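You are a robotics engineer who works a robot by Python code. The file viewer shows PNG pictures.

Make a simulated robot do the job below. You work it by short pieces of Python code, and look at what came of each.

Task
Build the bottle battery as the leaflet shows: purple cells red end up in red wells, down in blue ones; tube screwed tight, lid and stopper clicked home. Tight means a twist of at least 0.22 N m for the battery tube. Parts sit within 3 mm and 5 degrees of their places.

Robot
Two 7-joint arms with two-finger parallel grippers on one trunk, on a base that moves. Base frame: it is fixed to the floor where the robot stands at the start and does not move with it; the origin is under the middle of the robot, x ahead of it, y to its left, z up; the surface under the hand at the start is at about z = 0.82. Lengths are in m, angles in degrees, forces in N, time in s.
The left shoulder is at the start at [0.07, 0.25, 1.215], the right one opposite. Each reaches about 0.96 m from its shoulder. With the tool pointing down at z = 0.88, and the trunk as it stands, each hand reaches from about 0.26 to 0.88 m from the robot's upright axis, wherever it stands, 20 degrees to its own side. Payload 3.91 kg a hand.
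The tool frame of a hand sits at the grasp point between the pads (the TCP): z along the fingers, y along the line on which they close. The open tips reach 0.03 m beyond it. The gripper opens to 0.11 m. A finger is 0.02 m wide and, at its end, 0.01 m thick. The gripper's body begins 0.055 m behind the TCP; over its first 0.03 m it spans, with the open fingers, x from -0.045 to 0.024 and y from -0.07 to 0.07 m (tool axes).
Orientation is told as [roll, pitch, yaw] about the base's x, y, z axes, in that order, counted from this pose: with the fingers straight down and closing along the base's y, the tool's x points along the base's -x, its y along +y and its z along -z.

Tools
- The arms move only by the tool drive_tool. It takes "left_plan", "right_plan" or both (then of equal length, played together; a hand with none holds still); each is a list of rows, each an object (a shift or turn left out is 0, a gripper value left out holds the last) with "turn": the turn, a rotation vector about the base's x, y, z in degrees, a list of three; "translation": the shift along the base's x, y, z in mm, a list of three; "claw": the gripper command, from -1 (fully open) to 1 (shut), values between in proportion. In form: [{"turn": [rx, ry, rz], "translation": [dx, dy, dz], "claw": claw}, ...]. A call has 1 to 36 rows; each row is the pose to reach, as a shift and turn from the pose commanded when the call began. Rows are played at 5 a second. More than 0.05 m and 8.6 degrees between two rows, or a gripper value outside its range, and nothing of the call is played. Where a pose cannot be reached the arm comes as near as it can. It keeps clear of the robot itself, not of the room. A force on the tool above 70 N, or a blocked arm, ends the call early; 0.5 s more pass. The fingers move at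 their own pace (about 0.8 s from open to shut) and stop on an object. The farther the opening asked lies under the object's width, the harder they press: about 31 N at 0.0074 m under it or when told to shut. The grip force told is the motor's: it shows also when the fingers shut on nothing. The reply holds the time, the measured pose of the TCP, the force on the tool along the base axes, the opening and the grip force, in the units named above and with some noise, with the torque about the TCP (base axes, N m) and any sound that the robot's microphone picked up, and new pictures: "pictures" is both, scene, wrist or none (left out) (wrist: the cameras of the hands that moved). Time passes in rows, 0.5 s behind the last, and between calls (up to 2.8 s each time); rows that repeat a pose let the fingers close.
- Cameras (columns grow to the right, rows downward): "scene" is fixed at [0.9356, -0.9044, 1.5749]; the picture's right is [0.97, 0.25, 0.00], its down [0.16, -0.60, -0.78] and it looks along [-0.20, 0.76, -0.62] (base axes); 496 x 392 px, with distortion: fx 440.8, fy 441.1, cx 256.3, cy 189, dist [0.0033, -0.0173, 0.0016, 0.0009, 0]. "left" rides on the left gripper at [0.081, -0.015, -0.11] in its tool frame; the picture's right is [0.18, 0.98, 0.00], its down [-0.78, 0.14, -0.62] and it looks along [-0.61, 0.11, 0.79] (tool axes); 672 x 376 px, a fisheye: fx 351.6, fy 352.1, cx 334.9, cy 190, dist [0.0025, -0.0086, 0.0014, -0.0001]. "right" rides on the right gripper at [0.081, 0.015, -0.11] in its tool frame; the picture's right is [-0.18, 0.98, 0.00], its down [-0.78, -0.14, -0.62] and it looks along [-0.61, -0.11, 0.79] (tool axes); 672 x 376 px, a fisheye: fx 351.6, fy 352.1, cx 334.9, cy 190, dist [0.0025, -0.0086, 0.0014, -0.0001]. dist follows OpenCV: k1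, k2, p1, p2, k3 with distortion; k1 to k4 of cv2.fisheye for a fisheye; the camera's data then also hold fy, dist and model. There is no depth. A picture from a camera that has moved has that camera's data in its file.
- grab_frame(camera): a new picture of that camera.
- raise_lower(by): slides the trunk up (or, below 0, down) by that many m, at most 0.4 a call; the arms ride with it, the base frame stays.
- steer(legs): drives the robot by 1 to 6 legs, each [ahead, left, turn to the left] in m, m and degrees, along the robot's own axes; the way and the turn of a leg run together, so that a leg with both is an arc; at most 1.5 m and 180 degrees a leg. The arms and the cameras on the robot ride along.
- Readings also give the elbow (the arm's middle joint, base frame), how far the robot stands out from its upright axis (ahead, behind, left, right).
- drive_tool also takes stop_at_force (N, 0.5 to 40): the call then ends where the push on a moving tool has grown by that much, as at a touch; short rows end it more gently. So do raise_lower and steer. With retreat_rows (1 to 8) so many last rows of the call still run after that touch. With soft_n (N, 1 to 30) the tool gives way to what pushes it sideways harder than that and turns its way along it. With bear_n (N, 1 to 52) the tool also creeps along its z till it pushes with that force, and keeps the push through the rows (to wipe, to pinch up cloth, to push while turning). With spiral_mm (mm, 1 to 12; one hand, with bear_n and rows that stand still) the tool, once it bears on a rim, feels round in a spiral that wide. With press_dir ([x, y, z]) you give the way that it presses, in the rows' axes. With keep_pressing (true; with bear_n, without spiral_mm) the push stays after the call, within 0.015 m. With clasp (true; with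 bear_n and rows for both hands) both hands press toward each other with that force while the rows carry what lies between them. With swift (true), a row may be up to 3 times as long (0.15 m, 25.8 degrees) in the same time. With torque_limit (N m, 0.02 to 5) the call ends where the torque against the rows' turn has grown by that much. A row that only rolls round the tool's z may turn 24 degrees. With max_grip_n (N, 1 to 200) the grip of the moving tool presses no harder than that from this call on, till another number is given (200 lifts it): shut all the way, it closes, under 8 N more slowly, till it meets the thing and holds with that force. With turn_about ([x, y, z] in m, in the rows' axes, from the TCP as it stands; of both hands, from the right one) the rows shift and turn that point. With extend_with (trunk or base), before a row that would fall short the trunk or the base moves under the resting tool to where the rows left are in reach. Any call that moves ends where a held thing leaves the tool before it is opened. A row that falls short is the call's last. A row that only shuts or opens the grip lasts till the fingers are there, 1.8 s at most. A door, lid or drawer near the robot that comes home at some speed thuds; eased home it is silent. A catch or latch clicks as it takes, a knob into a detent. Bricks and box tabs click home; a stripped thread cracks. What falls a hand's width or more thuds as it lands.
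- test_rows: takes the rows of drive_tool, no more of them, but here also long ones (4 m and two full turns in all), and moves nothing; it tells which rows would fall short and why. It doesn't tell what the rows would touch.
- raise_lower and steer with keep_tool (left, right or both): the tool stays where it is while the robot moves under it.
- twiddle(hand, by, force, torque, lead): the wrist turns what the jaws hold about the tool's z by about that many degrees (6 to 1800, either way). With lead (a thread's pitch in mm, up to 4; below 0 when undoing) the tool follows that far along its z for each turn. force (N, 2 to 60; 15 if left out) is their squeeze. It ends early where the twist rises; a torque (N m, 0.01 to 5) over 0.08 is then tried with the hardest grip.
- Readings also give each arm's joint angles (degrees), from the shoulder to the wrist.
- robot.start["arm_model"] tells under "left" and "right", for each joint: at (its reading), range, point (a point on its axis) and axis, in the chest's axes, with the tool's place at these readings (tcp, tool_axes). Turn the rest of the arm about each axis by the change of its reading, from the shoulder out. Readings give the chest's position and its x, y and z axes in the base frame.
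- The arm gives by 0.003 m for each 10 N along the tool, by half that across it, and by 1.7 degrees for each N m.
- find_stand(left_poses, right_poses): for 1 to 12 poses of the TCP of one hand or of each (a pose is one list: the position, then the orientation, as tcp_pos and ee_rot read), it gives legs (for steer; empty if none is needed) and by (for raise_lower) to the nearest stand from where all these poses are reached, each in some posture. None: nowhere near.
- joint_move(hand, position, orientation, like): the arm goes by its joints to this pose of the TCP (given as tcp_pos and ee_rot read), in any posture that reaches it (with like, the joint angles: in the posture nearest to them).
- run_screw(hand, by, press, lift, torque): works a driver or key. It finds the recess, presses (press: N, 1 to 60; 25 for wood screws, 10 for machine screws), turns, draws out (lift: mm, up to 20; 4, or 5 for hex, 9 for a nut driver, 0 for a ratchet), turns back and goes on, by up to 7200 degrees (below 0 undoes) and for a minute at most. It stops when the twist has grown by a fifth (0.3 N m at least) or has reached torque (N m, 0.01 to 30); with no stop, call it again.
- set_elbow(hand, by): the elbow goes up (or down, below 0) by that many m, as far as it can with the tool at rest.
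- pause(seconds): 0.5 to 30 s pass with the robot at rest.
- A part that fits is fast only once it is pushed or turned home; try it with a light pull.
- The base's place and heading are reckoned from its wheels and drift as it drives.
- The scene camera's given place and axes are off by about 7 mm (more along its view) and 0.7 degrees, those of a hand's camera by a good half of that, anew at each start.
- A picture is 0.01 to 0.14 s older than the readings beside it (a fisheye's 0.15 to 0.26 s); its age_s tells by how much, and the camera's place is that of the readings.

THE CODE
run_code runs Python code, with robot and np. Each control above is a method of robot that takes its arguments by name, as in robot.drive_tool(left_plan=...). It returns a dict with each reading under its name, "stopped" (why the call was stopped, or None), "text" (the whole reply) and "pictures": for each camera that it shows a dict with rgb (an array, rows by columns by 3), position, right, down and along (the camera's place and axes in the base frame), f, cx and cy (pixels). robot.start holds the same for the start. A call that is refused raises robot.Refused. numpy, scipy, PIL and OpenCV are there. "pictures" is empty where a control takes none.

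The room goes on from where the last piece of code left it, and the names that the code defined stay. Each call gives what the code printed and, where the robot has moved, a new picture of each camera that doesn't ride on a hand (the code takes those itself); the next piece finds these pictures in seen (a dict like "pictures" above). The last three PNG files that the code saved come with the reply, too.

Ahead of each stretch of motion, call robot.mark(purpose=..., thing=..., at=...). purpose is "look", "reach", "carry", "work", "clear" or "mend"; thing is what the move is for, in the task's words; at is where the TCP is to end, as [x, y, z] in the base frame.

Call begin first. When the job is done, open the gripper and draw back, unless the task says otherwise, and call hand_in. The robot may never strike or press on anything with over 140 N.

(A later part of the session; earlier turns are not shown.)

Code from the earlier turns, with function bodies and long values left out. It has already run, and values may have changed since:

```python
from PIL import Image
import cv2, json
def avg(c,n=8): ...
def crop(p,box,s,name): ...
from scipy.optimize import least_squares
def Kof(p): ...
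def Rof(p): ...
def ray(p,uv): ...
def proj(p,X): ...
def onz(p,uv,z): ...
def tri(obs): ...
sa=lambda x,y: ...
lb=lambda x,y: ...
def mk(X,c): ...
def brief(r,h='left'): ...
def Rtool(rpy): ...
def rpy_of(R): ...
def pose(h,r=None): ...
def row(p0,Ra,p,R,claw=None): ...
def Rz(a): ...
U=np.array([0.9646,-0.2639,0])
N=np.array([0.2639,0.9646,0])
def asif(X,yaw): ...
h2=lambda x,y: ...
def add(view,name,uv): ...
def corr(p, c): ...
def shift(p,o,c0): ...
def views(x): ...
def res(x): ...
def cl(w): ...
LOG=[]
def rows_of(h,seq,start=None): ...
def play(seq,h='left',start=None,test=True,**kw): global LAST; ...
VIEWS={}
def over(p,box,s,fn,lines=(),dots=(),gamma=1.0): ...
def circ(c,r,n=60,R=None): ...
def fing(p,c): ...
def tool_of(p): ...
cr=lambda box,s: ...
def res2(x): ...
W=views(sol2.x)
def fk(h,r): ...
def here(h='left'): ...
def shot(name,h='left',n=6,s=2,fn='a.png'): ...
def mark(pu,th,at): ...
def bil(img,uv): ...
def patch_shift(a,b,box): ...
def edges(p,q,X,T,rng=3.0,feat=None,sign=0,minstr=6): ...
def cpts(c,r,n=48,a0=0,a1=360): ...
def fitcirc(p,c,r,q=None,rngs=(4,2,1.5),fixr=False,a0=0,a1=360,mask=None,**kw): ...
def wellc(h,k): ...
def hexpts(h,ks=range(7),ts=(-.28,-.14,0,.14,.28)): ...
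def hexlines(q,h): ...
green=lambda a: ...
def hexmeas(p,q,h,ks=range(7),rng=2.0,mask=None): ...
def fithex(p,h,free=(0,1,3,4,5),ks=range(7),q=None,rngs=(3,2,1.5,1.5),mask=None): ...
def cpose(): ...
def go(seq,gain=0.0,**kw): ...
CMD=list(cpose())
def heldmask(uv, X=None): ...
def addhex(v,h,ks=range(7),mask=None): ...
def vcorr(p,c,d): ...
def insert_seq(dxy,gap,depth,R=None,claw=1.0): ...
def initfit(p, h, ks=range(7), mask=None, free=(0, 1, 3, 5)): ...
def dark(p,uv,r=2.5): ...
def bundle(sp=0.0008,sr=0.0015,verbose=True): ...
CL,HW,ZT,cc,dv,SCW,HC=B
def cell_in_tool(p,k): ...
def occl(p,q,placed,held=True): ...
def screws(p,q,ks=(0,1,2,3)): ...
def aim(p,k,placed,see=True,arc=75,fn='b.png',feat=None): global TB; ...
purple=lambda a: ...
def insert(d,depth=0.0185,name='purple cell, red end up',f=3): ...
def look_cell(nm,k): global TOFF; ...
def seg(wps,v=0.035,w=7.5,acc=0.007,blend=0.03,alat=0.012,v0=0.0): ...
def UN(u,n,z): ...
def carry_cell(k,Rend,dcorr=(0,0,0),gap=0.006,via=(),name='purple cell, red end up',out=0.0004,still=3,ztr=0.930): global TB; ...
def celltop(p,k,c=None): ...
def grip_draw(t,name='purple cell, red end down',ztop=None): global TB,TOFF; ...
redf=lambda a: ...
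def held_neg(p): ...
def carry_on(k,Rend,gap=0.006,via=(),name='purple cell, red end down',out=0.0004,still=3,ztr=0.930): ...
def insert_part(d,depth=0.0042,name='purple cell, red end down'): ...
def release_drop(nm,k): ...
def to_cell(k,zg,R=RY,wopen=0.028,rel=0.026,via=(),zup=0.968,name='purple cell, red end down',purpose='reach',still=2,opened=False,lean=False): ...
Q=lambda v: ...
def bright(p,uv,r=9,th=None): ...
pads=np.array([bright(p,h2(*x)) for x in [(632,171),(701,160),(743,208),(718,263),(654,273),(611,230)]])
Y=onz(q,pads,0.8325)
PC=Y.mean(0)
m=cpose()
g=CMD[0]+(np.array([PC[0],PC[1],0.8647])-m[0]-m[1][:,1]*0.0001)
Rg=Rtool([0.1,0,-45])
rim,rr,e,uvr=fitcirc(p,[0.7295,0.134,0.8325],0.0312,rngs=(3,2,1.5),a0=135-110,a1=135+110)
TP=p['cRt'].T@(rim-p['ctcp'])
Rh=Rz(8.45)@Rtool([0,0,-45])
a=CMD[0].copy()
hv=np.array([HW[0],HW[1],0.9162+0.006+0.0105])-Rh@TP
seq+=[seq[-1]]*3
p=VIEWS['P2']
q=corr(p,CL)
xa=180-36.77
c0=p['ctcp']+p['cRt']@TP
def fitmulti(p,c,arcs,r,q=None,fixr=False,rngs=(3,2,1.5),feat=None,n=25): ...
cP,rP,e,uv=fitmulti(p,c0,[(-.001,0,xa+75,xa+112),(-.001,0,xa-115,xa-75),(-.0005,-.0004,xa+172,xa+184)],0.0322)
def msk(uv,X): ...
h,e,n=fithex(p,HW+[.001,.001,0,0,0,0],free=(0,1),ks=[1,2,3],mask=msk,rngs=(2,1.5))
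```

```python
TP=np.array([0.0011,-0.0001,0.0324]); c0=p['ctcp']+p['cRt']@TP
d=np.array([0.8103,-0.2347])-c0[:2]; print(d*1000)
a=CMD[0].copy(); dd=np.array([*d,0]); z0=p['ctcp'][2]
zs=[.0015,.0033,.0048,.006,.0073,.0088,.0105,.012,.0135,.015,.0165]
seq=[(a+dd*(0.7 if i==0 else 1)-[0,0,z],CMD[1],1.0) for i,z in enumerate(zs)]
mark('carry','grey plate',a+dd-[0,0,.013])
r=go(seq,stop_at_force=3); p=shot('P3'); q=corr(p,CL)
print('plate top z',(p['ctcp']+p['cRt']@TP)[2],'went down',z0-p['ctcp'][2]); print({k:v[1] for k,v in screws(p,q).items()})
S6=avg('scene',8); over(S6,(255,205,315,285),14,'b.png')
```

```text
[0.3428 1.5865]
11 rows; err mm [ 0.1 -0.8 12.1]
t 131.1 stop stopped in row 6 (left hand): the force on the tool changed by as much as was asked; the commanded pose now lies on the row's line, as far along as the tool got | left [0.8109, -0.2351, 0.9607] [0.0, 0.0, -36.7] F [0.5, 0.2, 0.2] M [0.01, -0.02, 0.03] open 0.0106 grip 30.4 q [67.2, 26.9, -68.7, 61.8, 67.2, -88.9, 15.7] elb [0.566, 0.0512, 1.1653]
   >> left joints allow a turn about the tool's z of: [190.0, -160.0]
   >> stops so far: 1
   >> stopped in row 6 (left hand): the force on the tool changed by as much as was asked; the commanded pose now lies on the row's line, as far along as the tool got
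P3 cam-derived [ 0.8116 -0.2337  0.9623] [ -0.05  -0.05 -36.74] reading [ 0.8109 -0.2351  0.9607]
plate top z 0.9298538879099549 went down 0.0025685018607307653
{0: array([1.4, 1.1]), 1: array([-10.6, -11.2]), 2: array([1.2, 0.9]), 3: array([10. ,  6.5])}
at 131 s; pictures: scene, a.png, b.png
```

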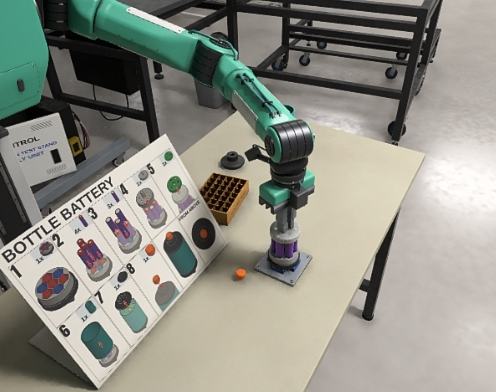

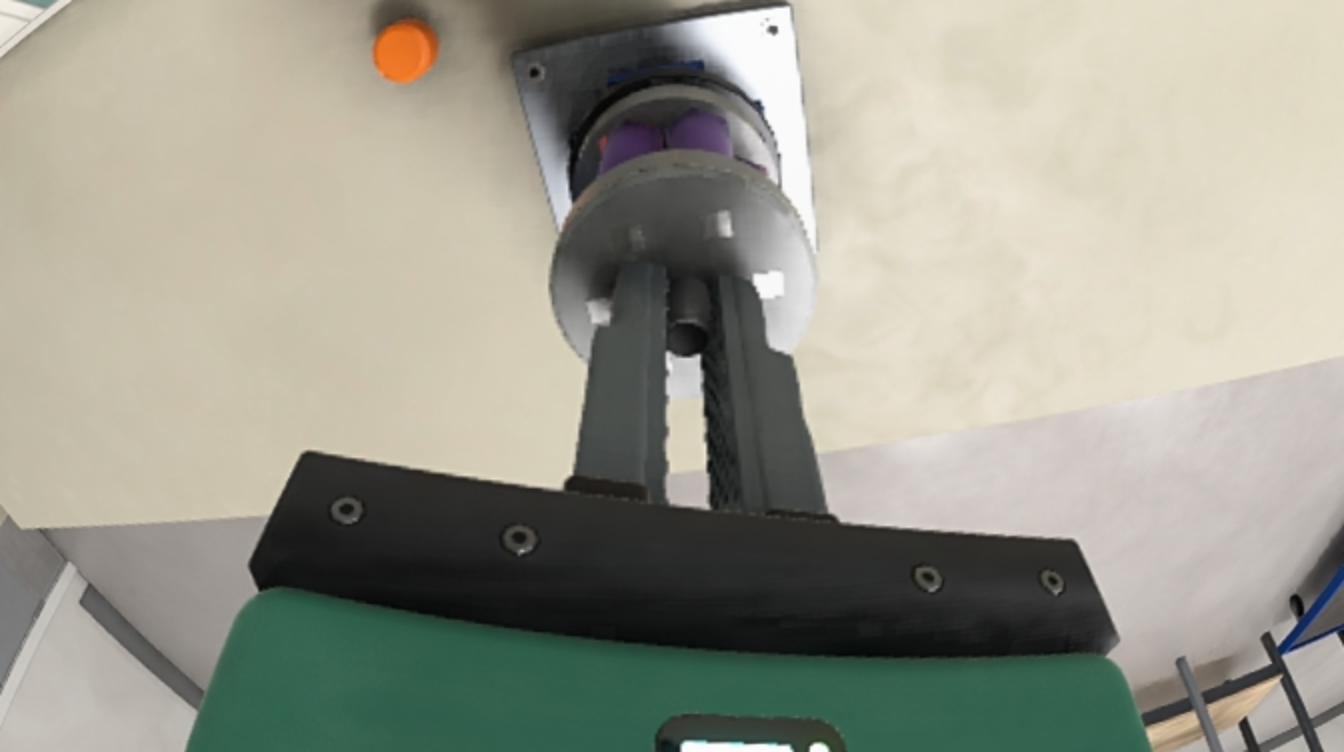

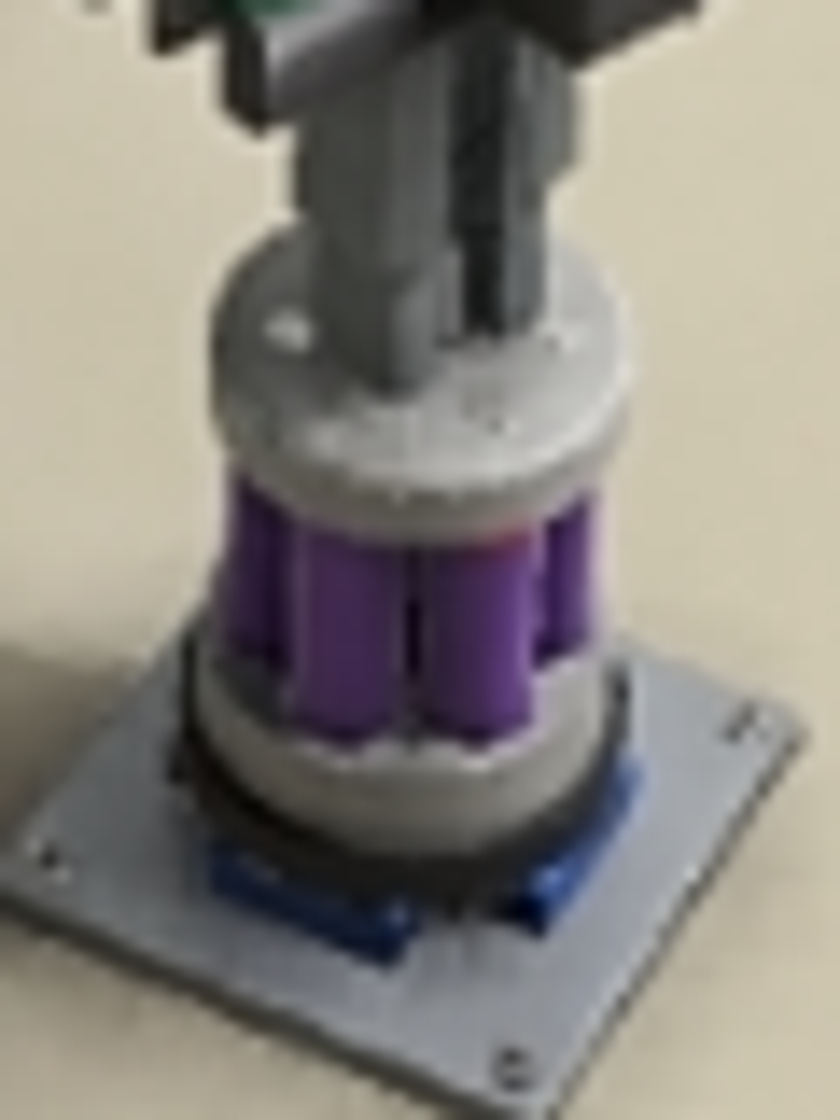

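```python
r=robot.pause(seconds=0.6); LAST=r; brief(r)
p=shot('P4',fn=None); q=corr(p,CL); print({k:v[1] for k,v in screws(p,q).items()})
def msk(uv,X): return (np.hypot(*(X[:,:2]-HW[:2]).T)>0.026)&(uv[:,1]<78)
h,e,n=fithex(p,HW+[.001,.001,0,0,0,0],free=(0,1),ks=[1,2,3],mask=msk,rngs=(2,1.5)); print(h,e,n)
ho,ro,e,uv=fitcirc(p,h[:3],0.0328,a0=xa-60,a1=xa+60,rngs=(2,1.5),fixr=True); print('holder rim',ho,e)
c0=p['ctcp']+p['cRt']@TP; print('plate',c0)
over(p,(260,30,420,210),7,'b.png',hexlines(q,h)[1:4]+[(proj(q,circ(c0-[0,0,.001],.0326)),'cyan'),(proj(q,circ(c0-[0,0,.012],.0326)),'red'),(proj(q,circ(ho,ro)),'cyan')],gamma=.7)
O=np.array([0.6723,-0.2034,0.8323]); Vv=-0.5*U+[0,0,0.866]
def leaf(v,n0,n1,s0,s1,px=0.0001):
    nn,ss=np.meshgrid(np.arange(n0,n1,px),np.arange(s1,s0,-px)); X=O+nn[...,None]*N+ss[...,None]*Vv
    uv=proj(Q(v),X.reshape(-1,3)).reshape(*nn.shape,2).astype(np.float32)
    return Image.fromarray(cv2.remap(VIEWS[v]['f64'].astype(np.float32),uv[...,0],uv[...,1],cv2.INTER_CUBIC).clip(0,255).astype(np.uint8))
leaf('F3',-0.11,0,0.11,0.23).save('a.png')
leaf('w2',-0.2,0,0.0,0.135,px=.00015).save('c.png')
```

```text
t 131.7 stop None | left [0.8109, -0.2351, 0.9607] [0.0, 0.0, -36.7] F [-0.1, -0.1, 1.5] M [0.03, 0.04, 0.0] open 0.0106 grip 31.1 q [67.1, 26.9, -68.7, 61.8, 67.2, -88.9, 15.7] elb [0.566, 0.0512, 1.1653]
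   >> stops so far: 1
P4 cam-derived [ 0.8115 -0.2336  0.9623] [ -0.05  -0.05 -36.73] reading [ 0.8109 -0.2351  0.9607]
{0: array([1.5, 1. ]), 1: array([-11.2, -11.4]), 2: array([1.4, 1. ]), 3: array([9.8, 6.8])}
[ 0.8147 -0.2356  0.8678 14.048   0.0204  0.0184] nan 0
holder rim [ 0.8153 -0.2344  0.8678] 0.24155290282251718
plate [ 0.8106 -0.233   0.9299]
at 132 s; pictures: scene, b.png, a.png, c.png
```

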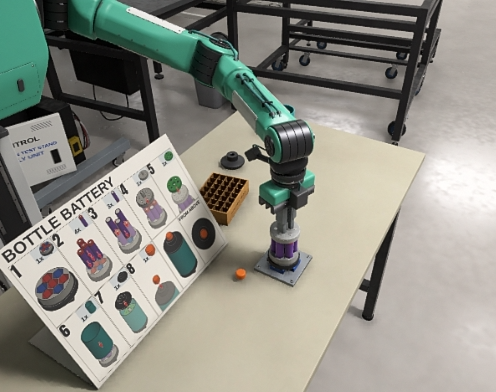

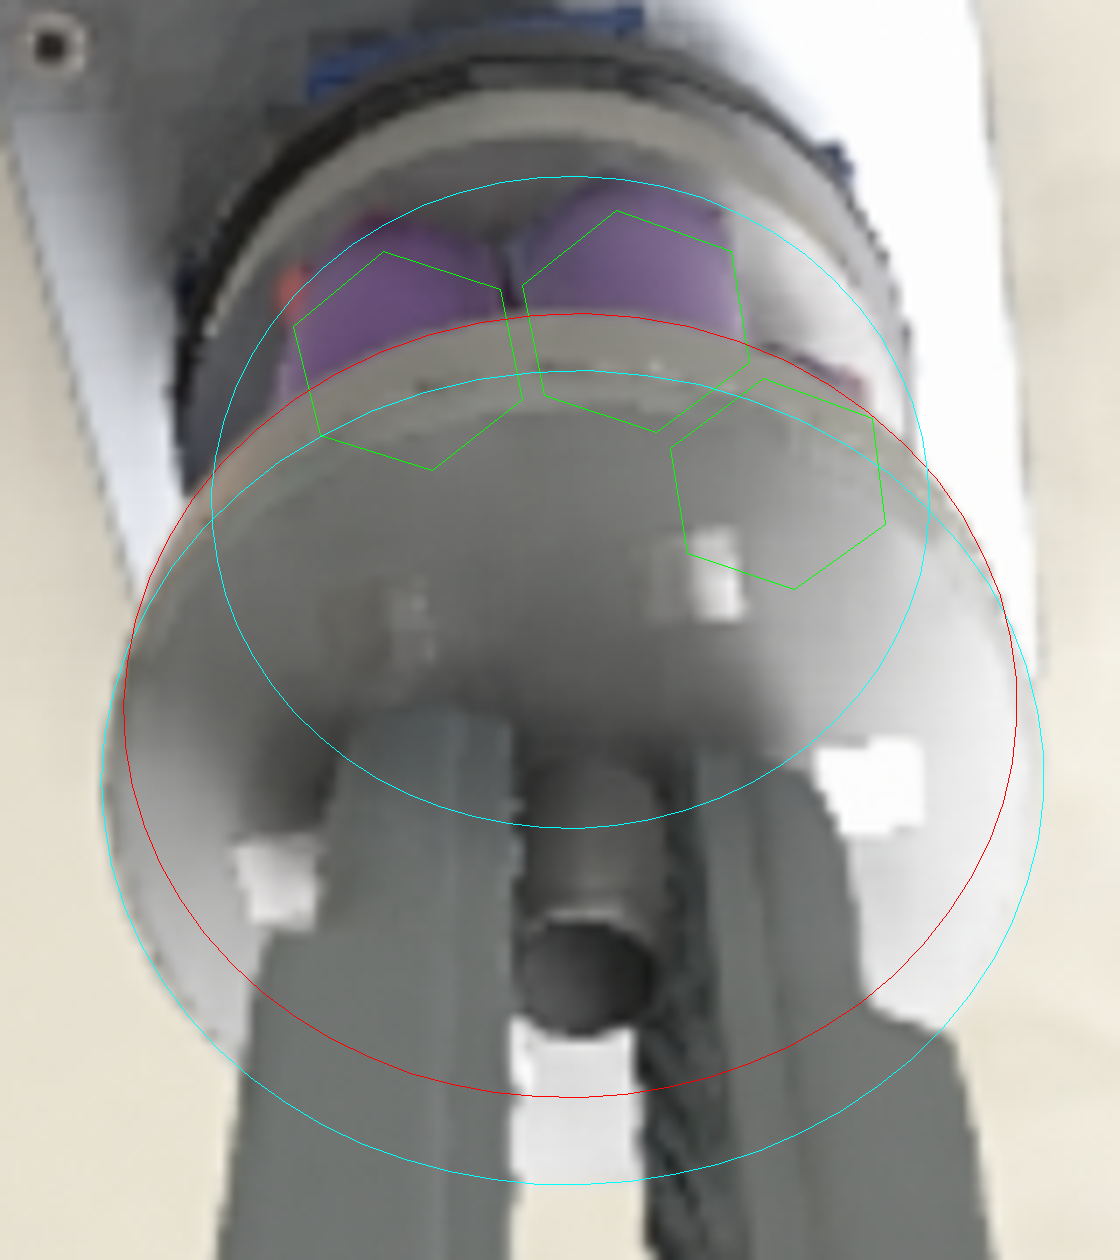

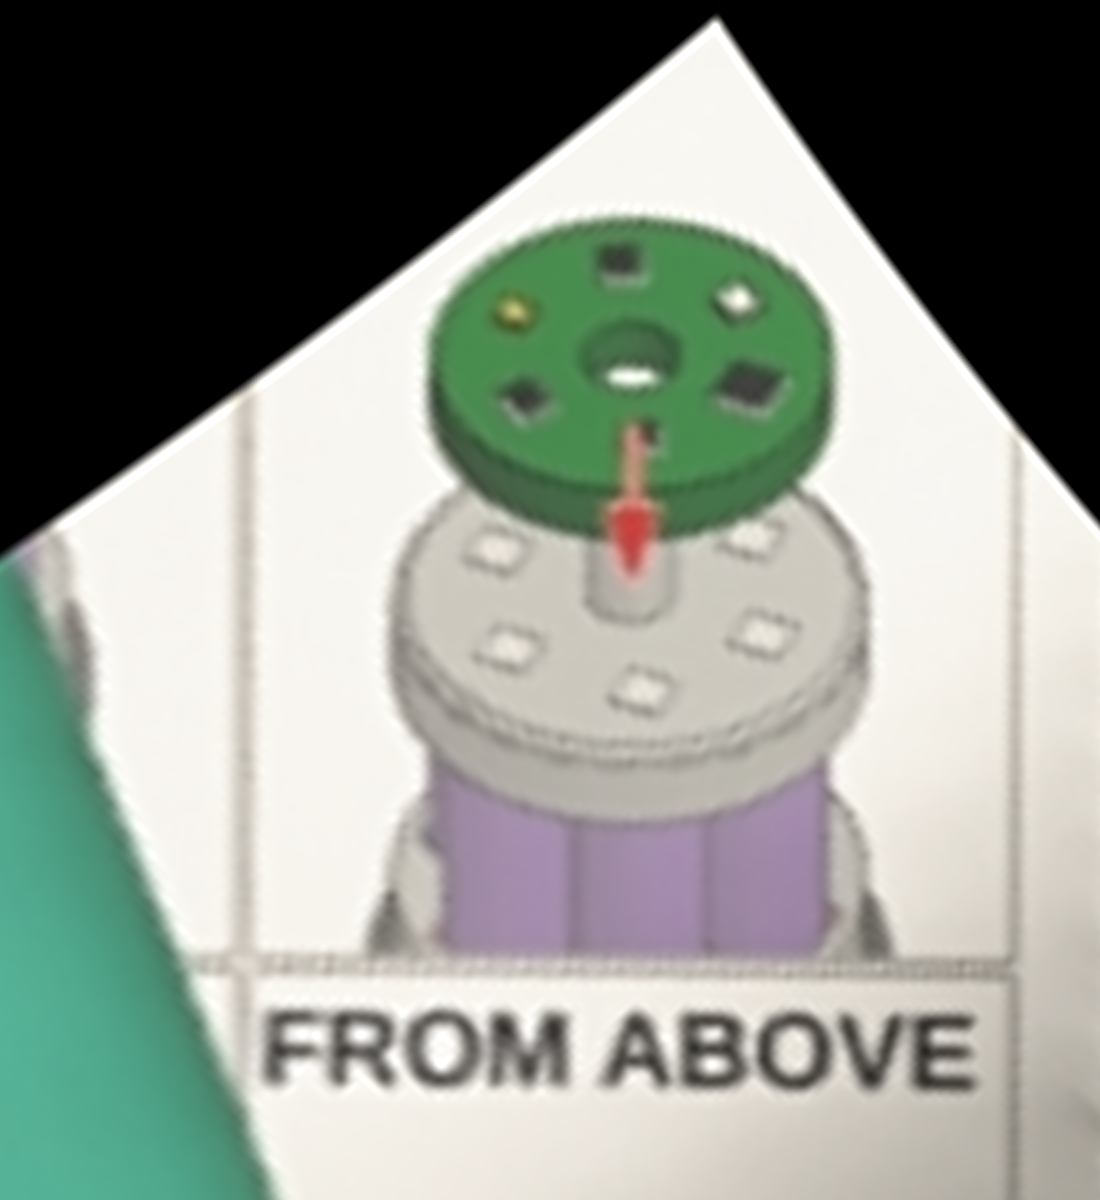

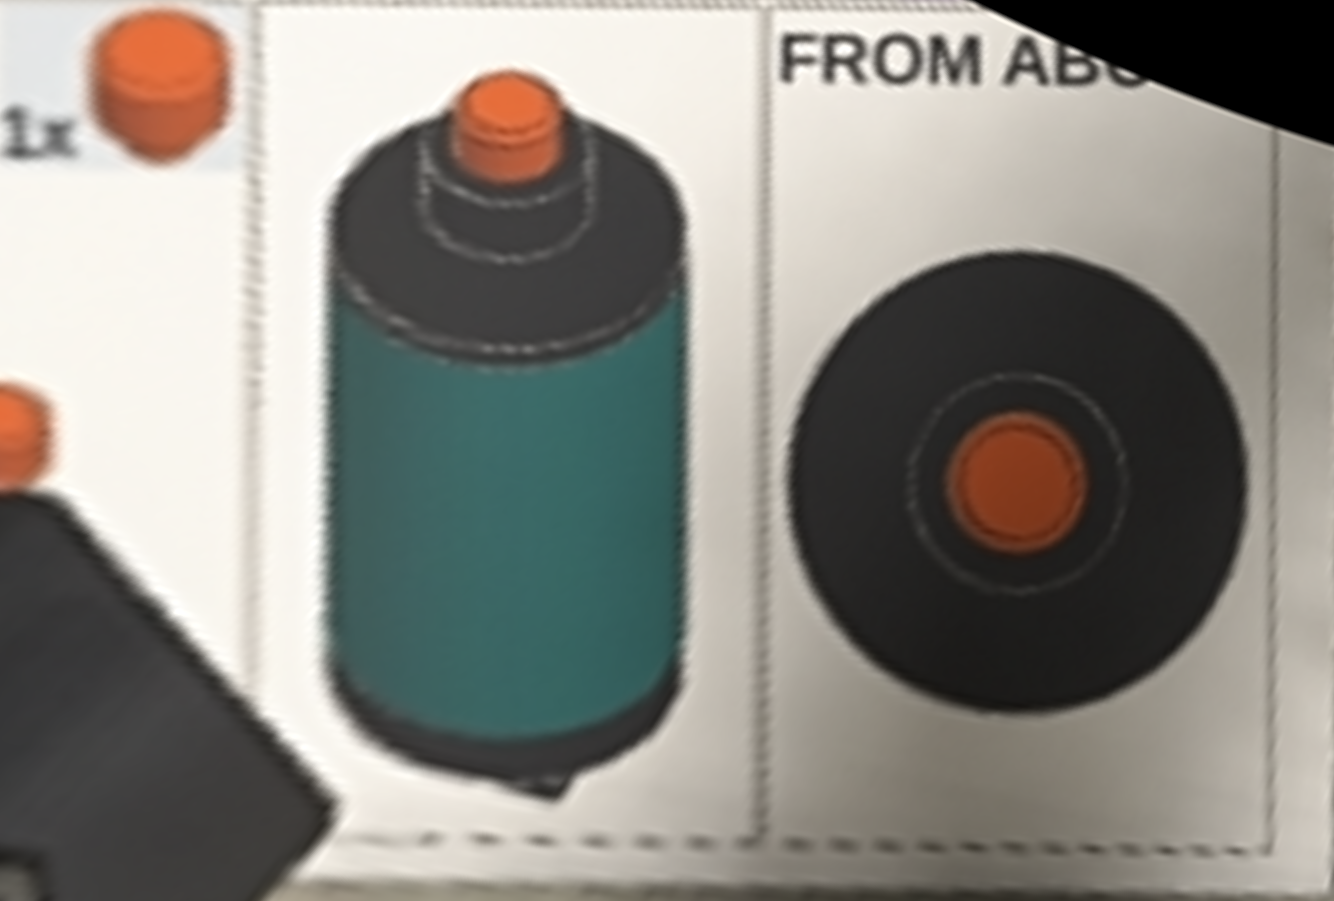

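```python
# landmarks of the fixed holder: edge between grey drum and black flange, and flange outline, learnt from early views
for v in('w2','i3','G1','F1','B1','A1','C1','D2'):
    pp=VIEWS[v]; qq=Q(v); xv=np.degrees(np.arctan2(pp['cRt'][1,0],pp['cRt'][0,0]))
    sc=[x[1] for x in screws(pp,qq).values() if np.abs(x[1]).max()<2.5]; o=np.r_[np.mean(sc,0)/1000,0]
    out=[]
    for z in(0.850,0.8515,0.853):
        c,r_,e,_=fitcirc(pp,[*(HW[:3]+o)[:2],z],0.0330,a0=xv-55,a1=xv+55,rngs=(2,1.5),fixr=True); out.append((((c-HW[:3]-o)[:2]*1000).round(1).tolist(),round(e,2)))
    print(v,round(xv),(o*1000).round(1),out)
p=VIEWS['P4']; q=corr(p,CL); hh=HW+[.0013,.0013,0,0,0,0]
over(p,(275,30,400,110),10,'b.png',hexlines(q,hh)[1:4]+[(proj(q,circ(hh[:3],.0328)),'cyan'),(proj(q,circ([*hh[:2],.8515],.033)),'red')],gamma=.6)
for v in('P2','P4'):
    pp=VIEWS[v]; c,r_,e,_=fitcirc(pp,[*hh[:2],0.8515],0.0330,a0=xa-55,a1=xa+55,rngs=(2,1.5),fixr=True); c2,r_,e2,_=fitcirc(pp,hh[:3],0.0328,a0=xa-55,a1=xa+55,rngs=(1.5,1.2),fixr=True); print(v,c,e,c2,e2,'plate',pp['ctcp']+pp['cRt']@TP)
```

```text
w2 75 [-0.9  0.2  0. ] [([0.1, -0.7], 0.06), ([0.1, -0.3], 0.06), ([0.1, 0.0], 0.07)]
i3 75 [ 0.6 -0.5  0. ] [([-0.6, -0.7], 0.06), ([-0.6, -0.3], 0.06), ([-0.7, 0.1], 0.07)]
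G1 75 [ 0.5 -0.1  0. ] [([-0.1, -1.0], 0.09), ([-0.1, -0.5], 0.06), ([-0.1, 0.0], 0.06)]
F1 52 [-0.7 -0.4  0. ] [([-0.5, -0.5], 0.08), ([-0.2, -0.1], 0.08), ([-0.0, 0.2], 0.07)]
B1 127 [ 0.9 -0.1  0. ] [([0.4, -0.2], 0.13), ([-0.1, 0.1], 0.11), ([-0.6, 0.5], 0.07)]
A1 -168 [1.8 0.6 0. ] [([0.4, 0.5], 0.05), ([-0.0, 0.3], 0.06), ([-0.5, 0.0], 0.06)]
C1 134 [0.3 0.3 0. ] [([0.5, -0.2], 0.07), ([0.3, -0.1], 0.09), ([0.1, -0.0], 0.09)]
D2 75 [-0.4  0.6  0. ] [([-0.0, -0.1], 0.08), ([-0.1, 0.1], 0.07), ([-0.1, 0.4], 0.07)]
P2 [ 0.8104 -0.2351  0.8515] 0.1008601176057701 [ 0.8103 -0.2348  0.8678] 0.07555605814563507 plate [ 0.81   -0.2363  0.9324]
P4 [ 0.8109 -0.2351  0.8515] 0.10002276406988891 [ 0.8109 -0.2347  0.8678] 0.08039270695301554 plate [ 0.8106 -0.233   0.9299]
at 132 s; pictures: b.png
```

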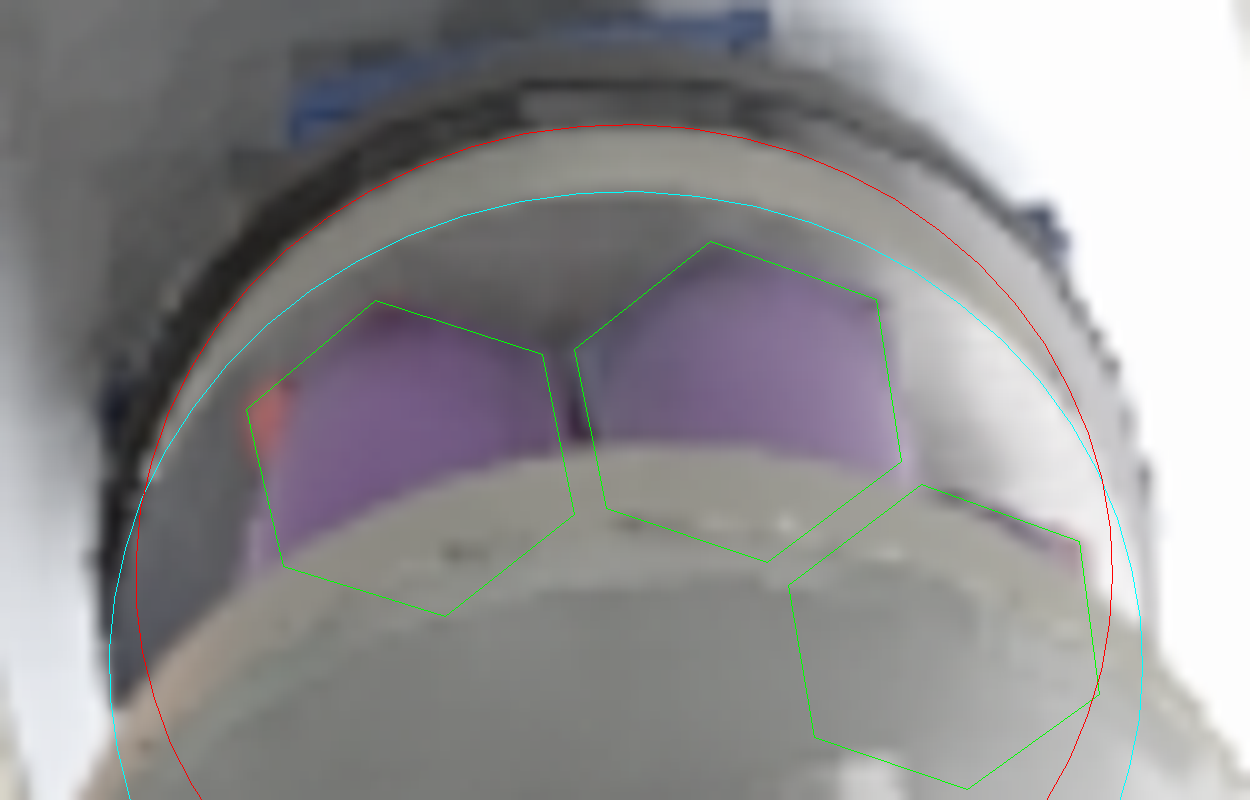

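```python
def holder_xy(p,guess=None,zc=0.0):
    q=corr(p,CL); xv=np.degrees(np.arctan2(p['cRt'][1,0],p['cRt'][0,0]))
    sc=[x[1] for x in screws(p,q).values() if np.abs(x[1]).max()<3]; o=np.r_[np.mean(sc,0)/1000,0] if sc else np.zeros(3)
    c,r_,e,_=fitcirc(p,[*(HW[:3]+o)[:2],0.8525],0.0330,a0=xv-55,a1=xv+55,rngs=(2,1.5),fixr=True)
    print('holder by screws',(HW[:3]+o)[:2],len(sc),'by drum',c[:2],round(e,2))
    return (c[:2]*2+(HW[:3]+o)[:2])/3
a=CMD[0].copy(); dd=np.array([0.0001,-0.0016,0])
mark('mend','grey plate',a+dd)
r=go([(a+dd*.6+[0,0,.0012],CMD[1],1.0),(a+dd+[0,0,.0012],CMD[1],1.0),(a+dd+[0,0,.0005],CMD[1],1.0),(a+dd+[0,0,.0002],CMD[1],1.0),(a+dd+[0,0,.0002],CMD[1],1.0)],test=False)
p=shot('P5',fn=None); hc=holder_xy(p); c0=p['ctcp']+p['cRt']@TP; print('plate',c0,'off mm',(hc-c0[:2])*1000)
```

```text
5 rows; err mm [ 0.3 -0.9 -2.1]
t 132.7 stop None | left [0.812, -0.2362, 0.9604] [-0.1, 0.0, -36.7] F [-1.0, 0.6, 0.0] M [-0.01, 0.01, -0.02] open 0.0106 grip 31.1 q [67.2, 26.6, -68.6, 61.3, 67.1, -88.9, 15.6] elb [0.5672, 0.0481, 1.1637]
   >> left joints allow a turn about the tool's z of: [190.0, -160.0]
   >> stops so far: 1
  C err mm [-0.  -0.8 -1.4] deg [-0.11  0.   -0.03]
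P5 cam-derived [ 0.8117 -0.236   0.961 ] [ -0.14  -0.11 -36.77] reading [ 0.812  -0.2362  0.9604]
holder by screws [ 0.8094 -0.2354] 3 by drum [ 0.81   -0.2357] 0.08
plate [ 0.8107 -0.2355  0.9286] off mm [-0.9032 -0.0197]
at 133 s; pictures: scene
```

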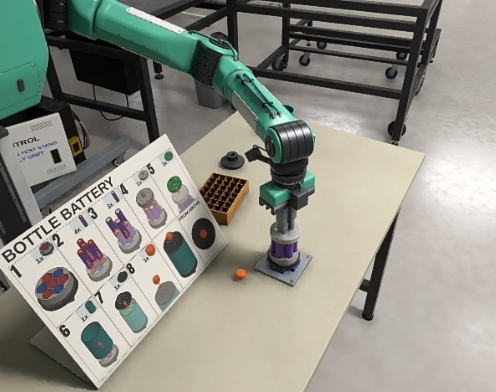

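```python
a=CMD[0].copy(); dd=np.array([-0.0007,0.0,0]); z0=p['ctcp'][2]
seq=[(a+dd-[0,0,z],CMD[1],1.0) for z in (0,.001,.0023,.0038,.0055,.007,.0085,.010,.0115)]
mark('carry','grey plate',a+dd-[0,0,.009])
r=go(seq,stop_at_force=3); p=shot('P6'); hc=holder_xy(p); c0=p['ctcp']+p['cRt']@TP; print('plate',c0,'off mm',(hc-c0[:2])*1000,'down',z0-p['ctcp'][2])
S6=avg('scene',8); over(S6,(255,205,315,285),14,'b.png')
```

```text
9 rows; err mm [-0.3 -1.3 -0.3]
t 135.1 stop stopped in row 9 (left hand): the force on the tool changed by as much as was asked; the commanded pose now lies on the row's line, as far along as the tool got | left [0.8107, -0.2366, 0.9507] [0.0, 0.0, -36.7] F [-0.3, 0.2, 0.6] M [-0.03, -0.01, 0.02] open 0.0106 grip 31.0 q [66.5, 26.4, -68.7, 61.0, 66.7, -88.1, 15.4] elb [0.5622, 0.0479, 1.1612]
   >> left joints allow a turn about the tool's z of: [190.0, -160.0]
   >> stops so far: 1
   >> stopped in row 9 (left hand): the force on the tool changed by as much as was asked; the commanded pose now lies on the row's line, as far along as the tool got
P6 cam-derived [ 0.8101 -0.2355  0.9516] [ -0.11  -0.23 -36.7 ] reading [ 0.8107 -0.2366  0.9507]
holder by screws [ 0.8099 -0.2353] 3 by drum [ 0.8098 -0.2353] 0.09
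plate [ 0.8093 -0.2351  0.9192] off mm [ 0.581  -0.2524] down 0.009429137555391875
at 135 s; pictures: scene, a.png, b.png
```

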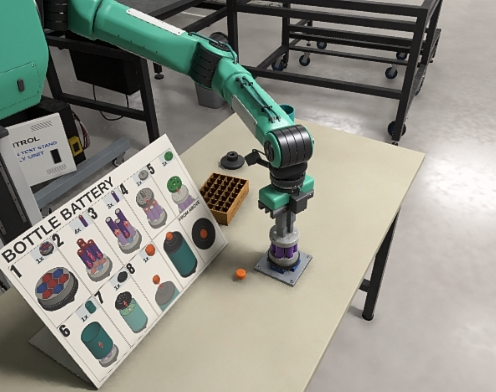

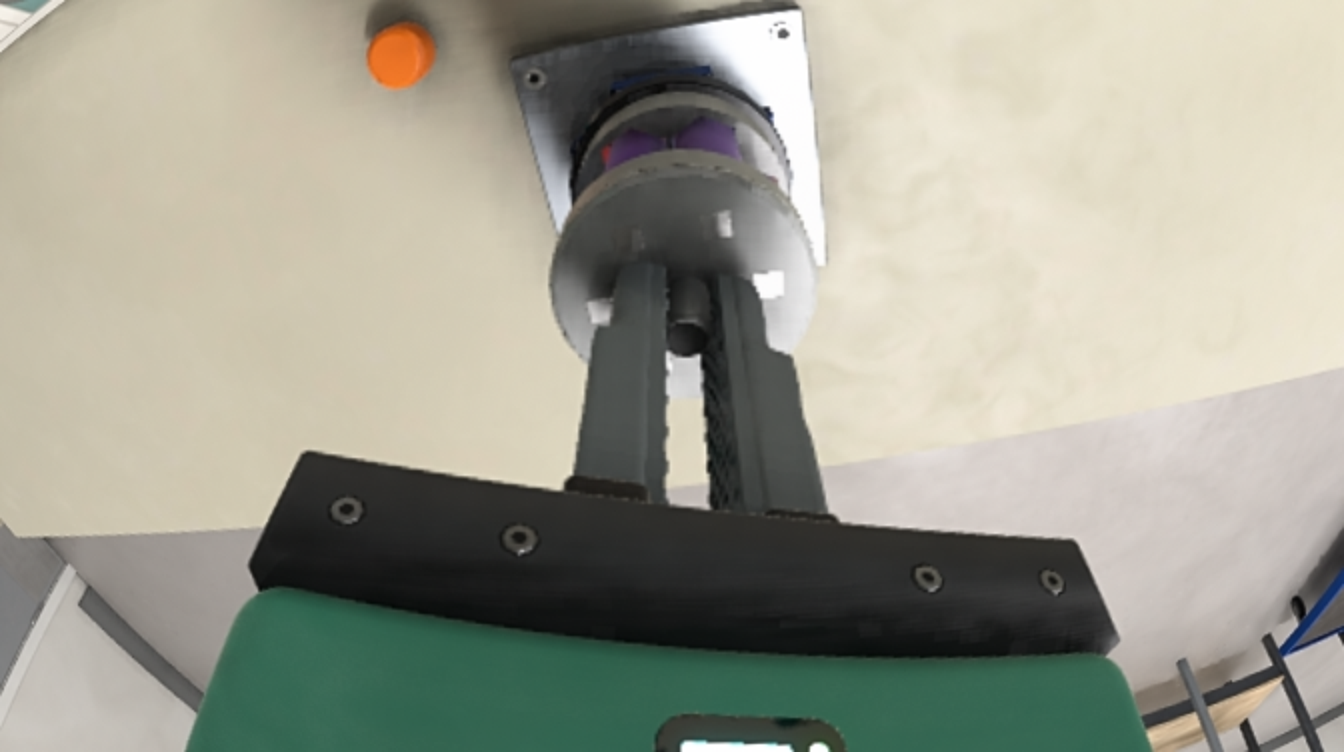

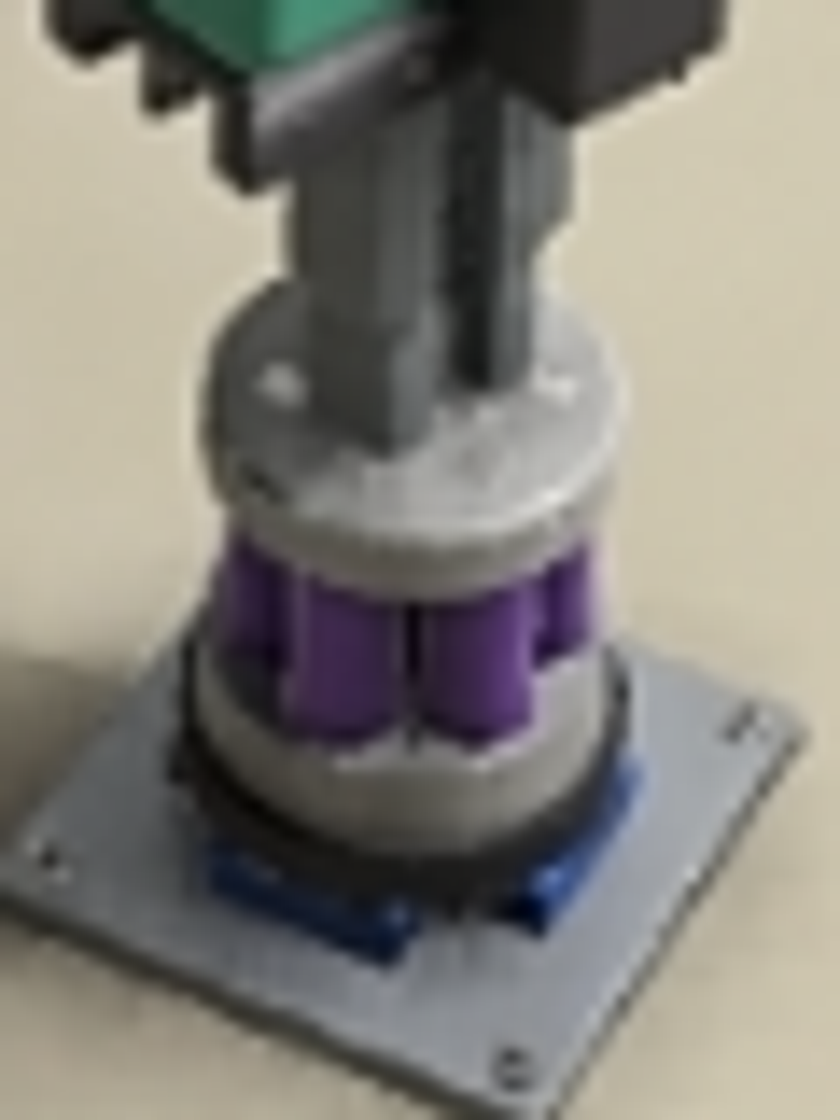

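```python
zb=0.831
qa=Q('A0'); qr=W['R0']
print(tri([(qa,h2(127,594)),(qr,(153.2,-0.3))]))
c_=onz(qr,(153.2,-0.3),zb); print(c_,c_@U,c_@N)
for nm,uv in(('gold',(139,0.3)),('chipL',(146.2,11.2)),('chipR',(160,10.3))):
    X=onz(qr,uv,zb)-c_; print(nm,np.hypot(*X[:2]).round(4),np.degrees(np.arctan2(X[1],X[0])).round(1))
c2=onz(qa,h2(127,594),zb)
for nm,uv in(('gold',(124,604)),('white',(107,577))):
    X=onz(qa,h2(*uv),zb)-c2; print(nm,np.hypot(*X[:2]).round(4),np.degrees(np.arctan2(X[1],X[0])).round(1))
for uv in((275,110),(700,116),(170,102),(849,114)):
    X=onz(qr,h2(*uv),0.825); print(uv,round(X@U,3),round(X@N,3))
print(LAST['text'])
over(VIEWS['A0'],(35,265,95,320),16,'a.png',gamma=.6)
```

```text
(array([ 0.3468, -0.4276,  0.8315]), [[1.3, 1.3], [0.5, -2.0]])
[ 0.3488 -0.4291  0.831 ] 0.4497099092115717 -0.32186882236226133
gold 0.0182 -109.5
chipL 0.0158 -54.5
chipR 0.0149 15.0
gold 0.0192 -108.8
white 0.0172 141.5
(275, 110) 0.514 -0.354
(700, 116) 0.516 -0.106
(170, 102) 0.502 -0.434
(849, 114) 0.506 -0.025
time: 135.1
left_tcp_pos: [0.8107, -0.2366, 0.9507]
left_ee_rot: [0.0, 0.0, -36.7]
left_contact_force: [-0.3, 0.2, 0.6]
left_moment: [-0.03, -0.01, 0.02]
left_opening: 0.0106
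left_finger_force: 31.0
left_joint angles: [66.5, 26.4, -68.7, 61.0, 66.7, -88.1, 15.4]
left_elbow: [0.5622, 0.0479, 1.1612]
right_tcp_pos: [0.3547, -0.5736, 1.1713]
right_ee_rot: [0.0, 0.1, -21.2]
right_contact_force: [-0.2, 0.8, 0.0]
right_moment: [-0.02, 0.01, 0.01]
right_opening: 0.11
right_finger_force: 0.1
right_joint angles: [66.5, 52.1, -50.8, 128.9, -88.8, 114.5, -107.9]
right_elbow: [0.1245, -0.8167, 1.2092]
left joints allow a turn about the tool's z of: [190.0, -160.0]
trunk travel left (down, up): [-0.737, 0.203]
robot x, y, heading: [0.0286, -0.1877, -21.0]
stands out: [0.794, 0.29, 0.494, 0.638]
chest position: [0.0397, -0.1914, 1.3004]
chest axes: [[0.9323, -0.3617, -0.0042], [0.3617, 0.9323, 0.0004], [0.0037, -0.0018, 1.0]]
stops so far: 1
stopped in row 9 (left hand): the force on the tool changed by as much as was asked; the commanded pose now lies on the row's line, as far along as the tool got
at 135 s; pictures: a.png
```

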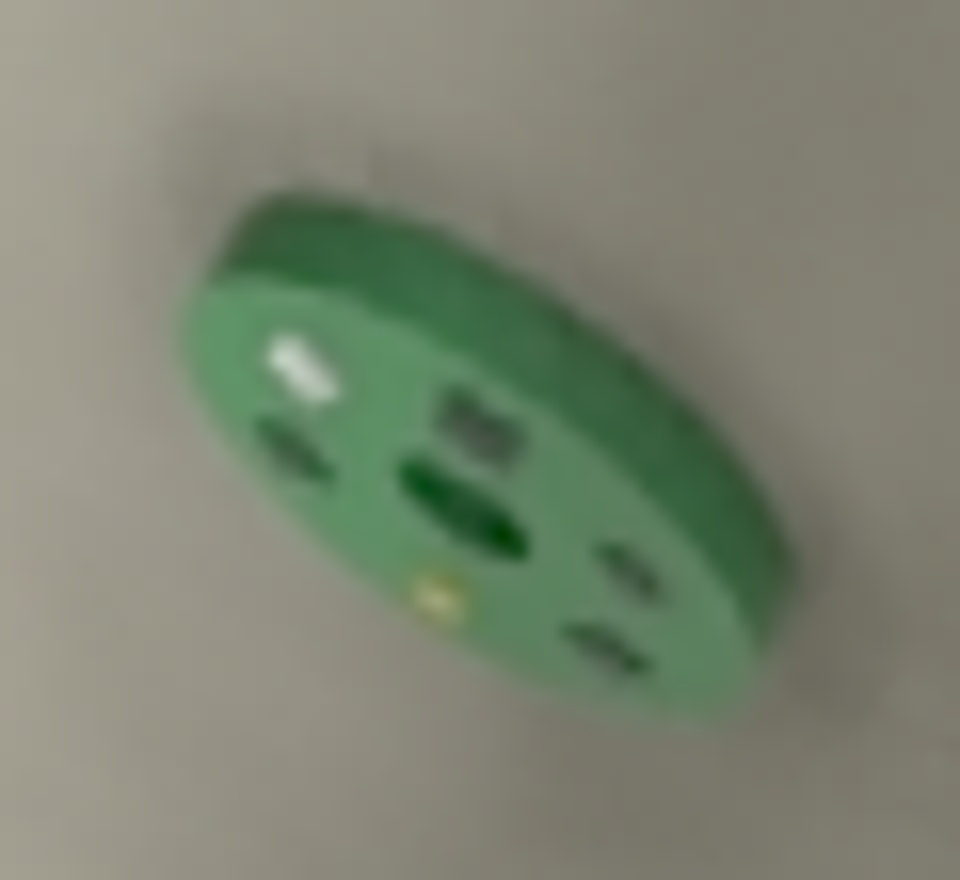

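```python
GB=np.array([0.348,-0.4285,0.831])
mark('clear','grey plate',CMD[0]+[0,0,.11])
r=go([(CMD[0],CMD[1],cl(.026))],test=False)
r=robot.raise_lower(by=0.11); LAST=r; brief(r)
CMD[0]=CMD[0]+[0,0,.11]; m=cpose(); print('C-CMD',(m[0]-CMD[0])*1000)
p=shot('P7',fn='b.png')
R36=Rtool([0,0,-36.6])
hv=np.array([GB[0],GB[1],1.13])
seq=seg([(CMD[0],CMD[1],cl(.026)),(UN(0.70,-0.10,1.175),R36,cl(.04)),(UN(0.46,-0.30,1.175),R36,cl(.07)),(hv,R36,cl(.075))],blend=[0,.07,.035,0],v=0.04,acc=0.007); 
lrows=rows_of('left',seq,(CMD[0],CMD[1]))
sh=(0.07*U-0.14*N)*1000; n=len(lrows)
rrows=[{'translation':(sh*(0.5-0.5*np.cos(np.pi*min(1,(i+1)/10)))).round(1).tolist()} for i in range(n)]
print(n,robot.test_rows(left_plan=lrows,right_plan=rrows)['text'])
for x in seq: print(round(x[0]@U,3),round(x[0]@N,3),round(x[0][2],3),end=' | ')
```

```text
1 rows; err mm [ 0.7 -1.  -1. ]
t 135.7 stop None | left [0.8108, -0.2365, 0.9506] [0.0, 0.1, -36.7] F [0.1, 0.2, -0.8] M [-0.02, 0.0, 0.0] open 0.0255 grip 0.1 q [66.5, 26.4, -68.7, 60.9, 66.7, -88.2, 15.4] elb [0.5622, 0.0479, 1.1612]
   >> left joints allow a turn about the tool's z of: [190.0, -160.0]
   >> stops so far: 1
  C err mm [ 0.2  0.1 -0.1] deg [ 0.04  0.05 -0.01]
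t 137.6 stop None | left [0.8113, -0.2359, 1.0601] [0.0, 0.1, -36.7] F [-0.3, -0.4, 0.5] M [0.01, -0.02, 0.0] open 0.0255 grip 0.0 q [66.3, 26.3, -68.4, 60.8, 66.4, -88.3, 15.3] elb [0.5627, 0.0433, 1.2697]
   >> stops so far: 1
C-CMD [ 1.2244  0.4717 -1.6758]
P7 cam-derived [ 0.8114 -0.235   1.0599] [ -0.06  -0.09 -36.75] reading [ 0.8113 -0.2359  1.0601]
20 every row is in reach
0.841 -0.015 1.064 | 0.834 -0.019 1.069 | 0.821 -0.027 1.079 | 0.804 -0.037 1.093 | 0.782 -0.05 1.11 | 0.756 -0.066 1.131 | 0.727 -0.084 1.152 | 0.697 -0.105 1.166 | 0.666 -0.129 1.174 | 0.635 -0.154 1.175 | 0.605 -0.18 1.175 | 0.574 -0.205 1.175 | 0.544 -0.23 1.175 | 0.514 -0.255 1.175 | 0.488 -0.277 1.175 | 0.469 -0.294 1.17 | 0.457 -0.308 1.157 | 0.452 -0.316 1.142 | 0.45 -0.32 1.133 | 0.449 -0.321 1.13 |
at 138 s; pictures: scene, b.png
```

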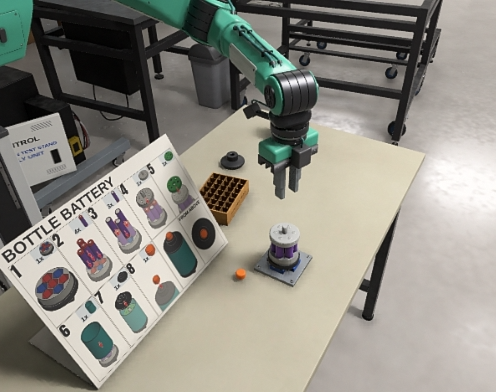

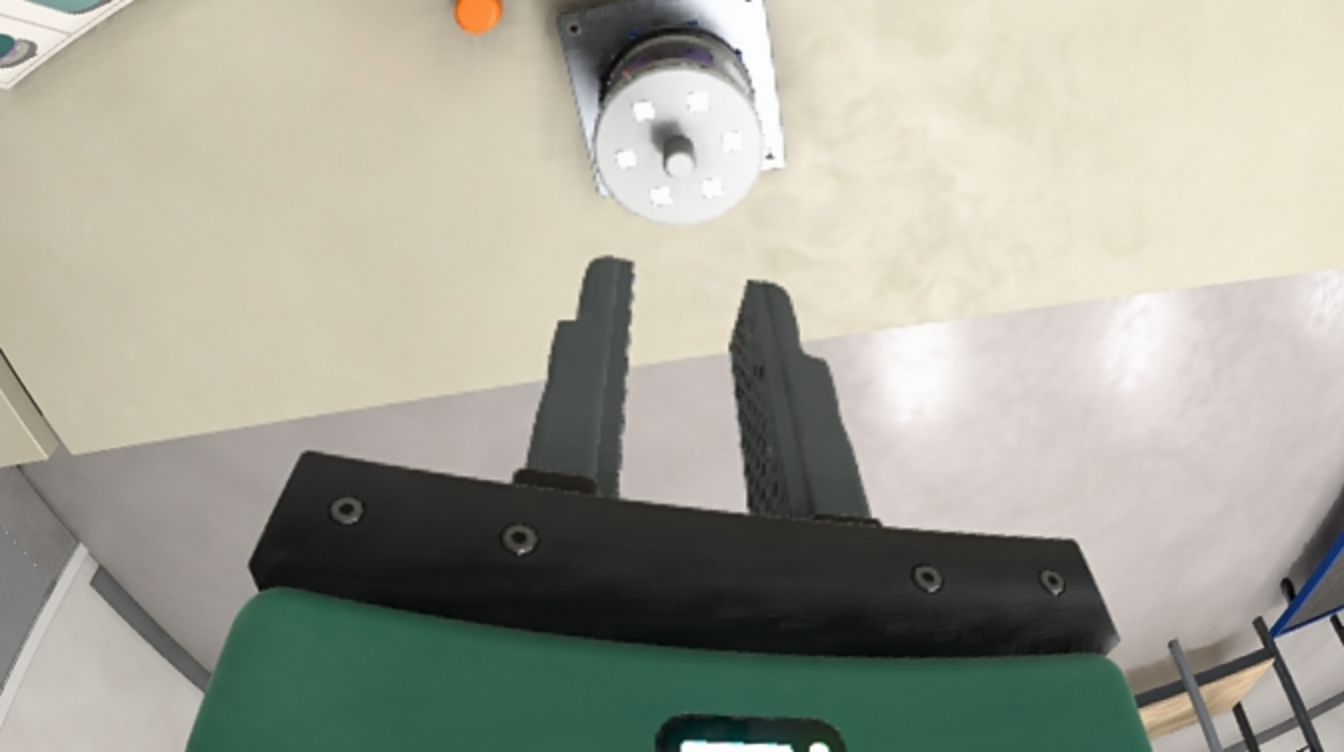

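```python
hv=np.array([GB[0],GB[1],1.08])
seq=seg([(CMD[0],CMD[1],cl(.026)),(UN(0.70,-0.10,1.165),R36,cl(.04)),(UN(0.455,-0.31,1.165),R36,cl(.07)),(hv,R36,cl(.075))],blend=[0,.07,.04,0],v=0.04,acc=0.007)
lrows=rows_of('left',seq,(CMD[0],CMD[1])); n=len(lrows)
rrows=[{'translation':(sh*(0.5-0.5*np.cos(np.pi*min(1,(i+1)/10)))).round(1).tolist()} for i in range(n)]
t_=robot.test_rows(left_plan=lrows+[row(CMD[0],CMD[1],[GB[0],GB[1],0.853],R36)],right_plan=rrows+[rrows[-1]])['text']; print(t_)
assert 'every row' in t_
mark('reach','green board',hv)
r=robot.drive_tool(left_plan=lrows,right_plan=rrows); LAST=r; LOG.append(r); brief(r); brief(r,'right')
CMD=[hv.copy(),R36] if not r['stopped'] else list(cpose())
def links():
    a,b,J=fk('left',LAST)
    for nm,j in (('shoulder',J[1]),('elbow',J[3]),('wrist',J[5])): print(nm,round(j@U,3),round(j@N,3),round(j[2],3))
    return J
J=links(); p=shot('Q0')
```

```text
every row is in reach
t 143.1 stop None | left [0.349, -0.4293, 1.0802] [-0.1, 0.3, -36.5] F [-0.4, -0.5, 0.1] M [0.01, -0.01, -0.02] open 0.0746 grip 0.1 q [67.6, 3.7, -92.2, 106.5, 67.6, -92.7, 87.4] elb [0.5357, -0.1078, 1.2605]
   >> left joints allow a turn about the tool's z of: [260.0, -100.0]
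   >> right joints allow a turn about the tool's z of: [300.0, -30.0]
   >> stops so far: 1
t 143.1 stop None | right [0.3857, -0.7256, 1.2837] [0.0, 0.1, -21.2] F [0.0, -0.2, -0.6] M [-0.01, 0.01, -0.03] open 0.11 grip 0.0 q [78.0, 66.1, -65.5, 111.5, -89.8, 104.3, -135.7] elb [0.0429, -0.8432, 1.3838]
   >> left joints allow a turn about the tool's z of: [260.0, -100.0]
   >> right joints allow a turn about the tool's z of: [300.0, -30.0]
   >> stops so far: 1
shoulder 0.178 0.067 1.414
elbow 0.547 0.035 1.261
wrist 0.447 -0.321 1.271
Q0 cam-derived [ 0.3485 -0.4296  1.0809] [ -0.2    0.23 -36.56] reading [ 0.349  -0.4293  1.0802]
at 143 s; pictures: scene, a.png
```

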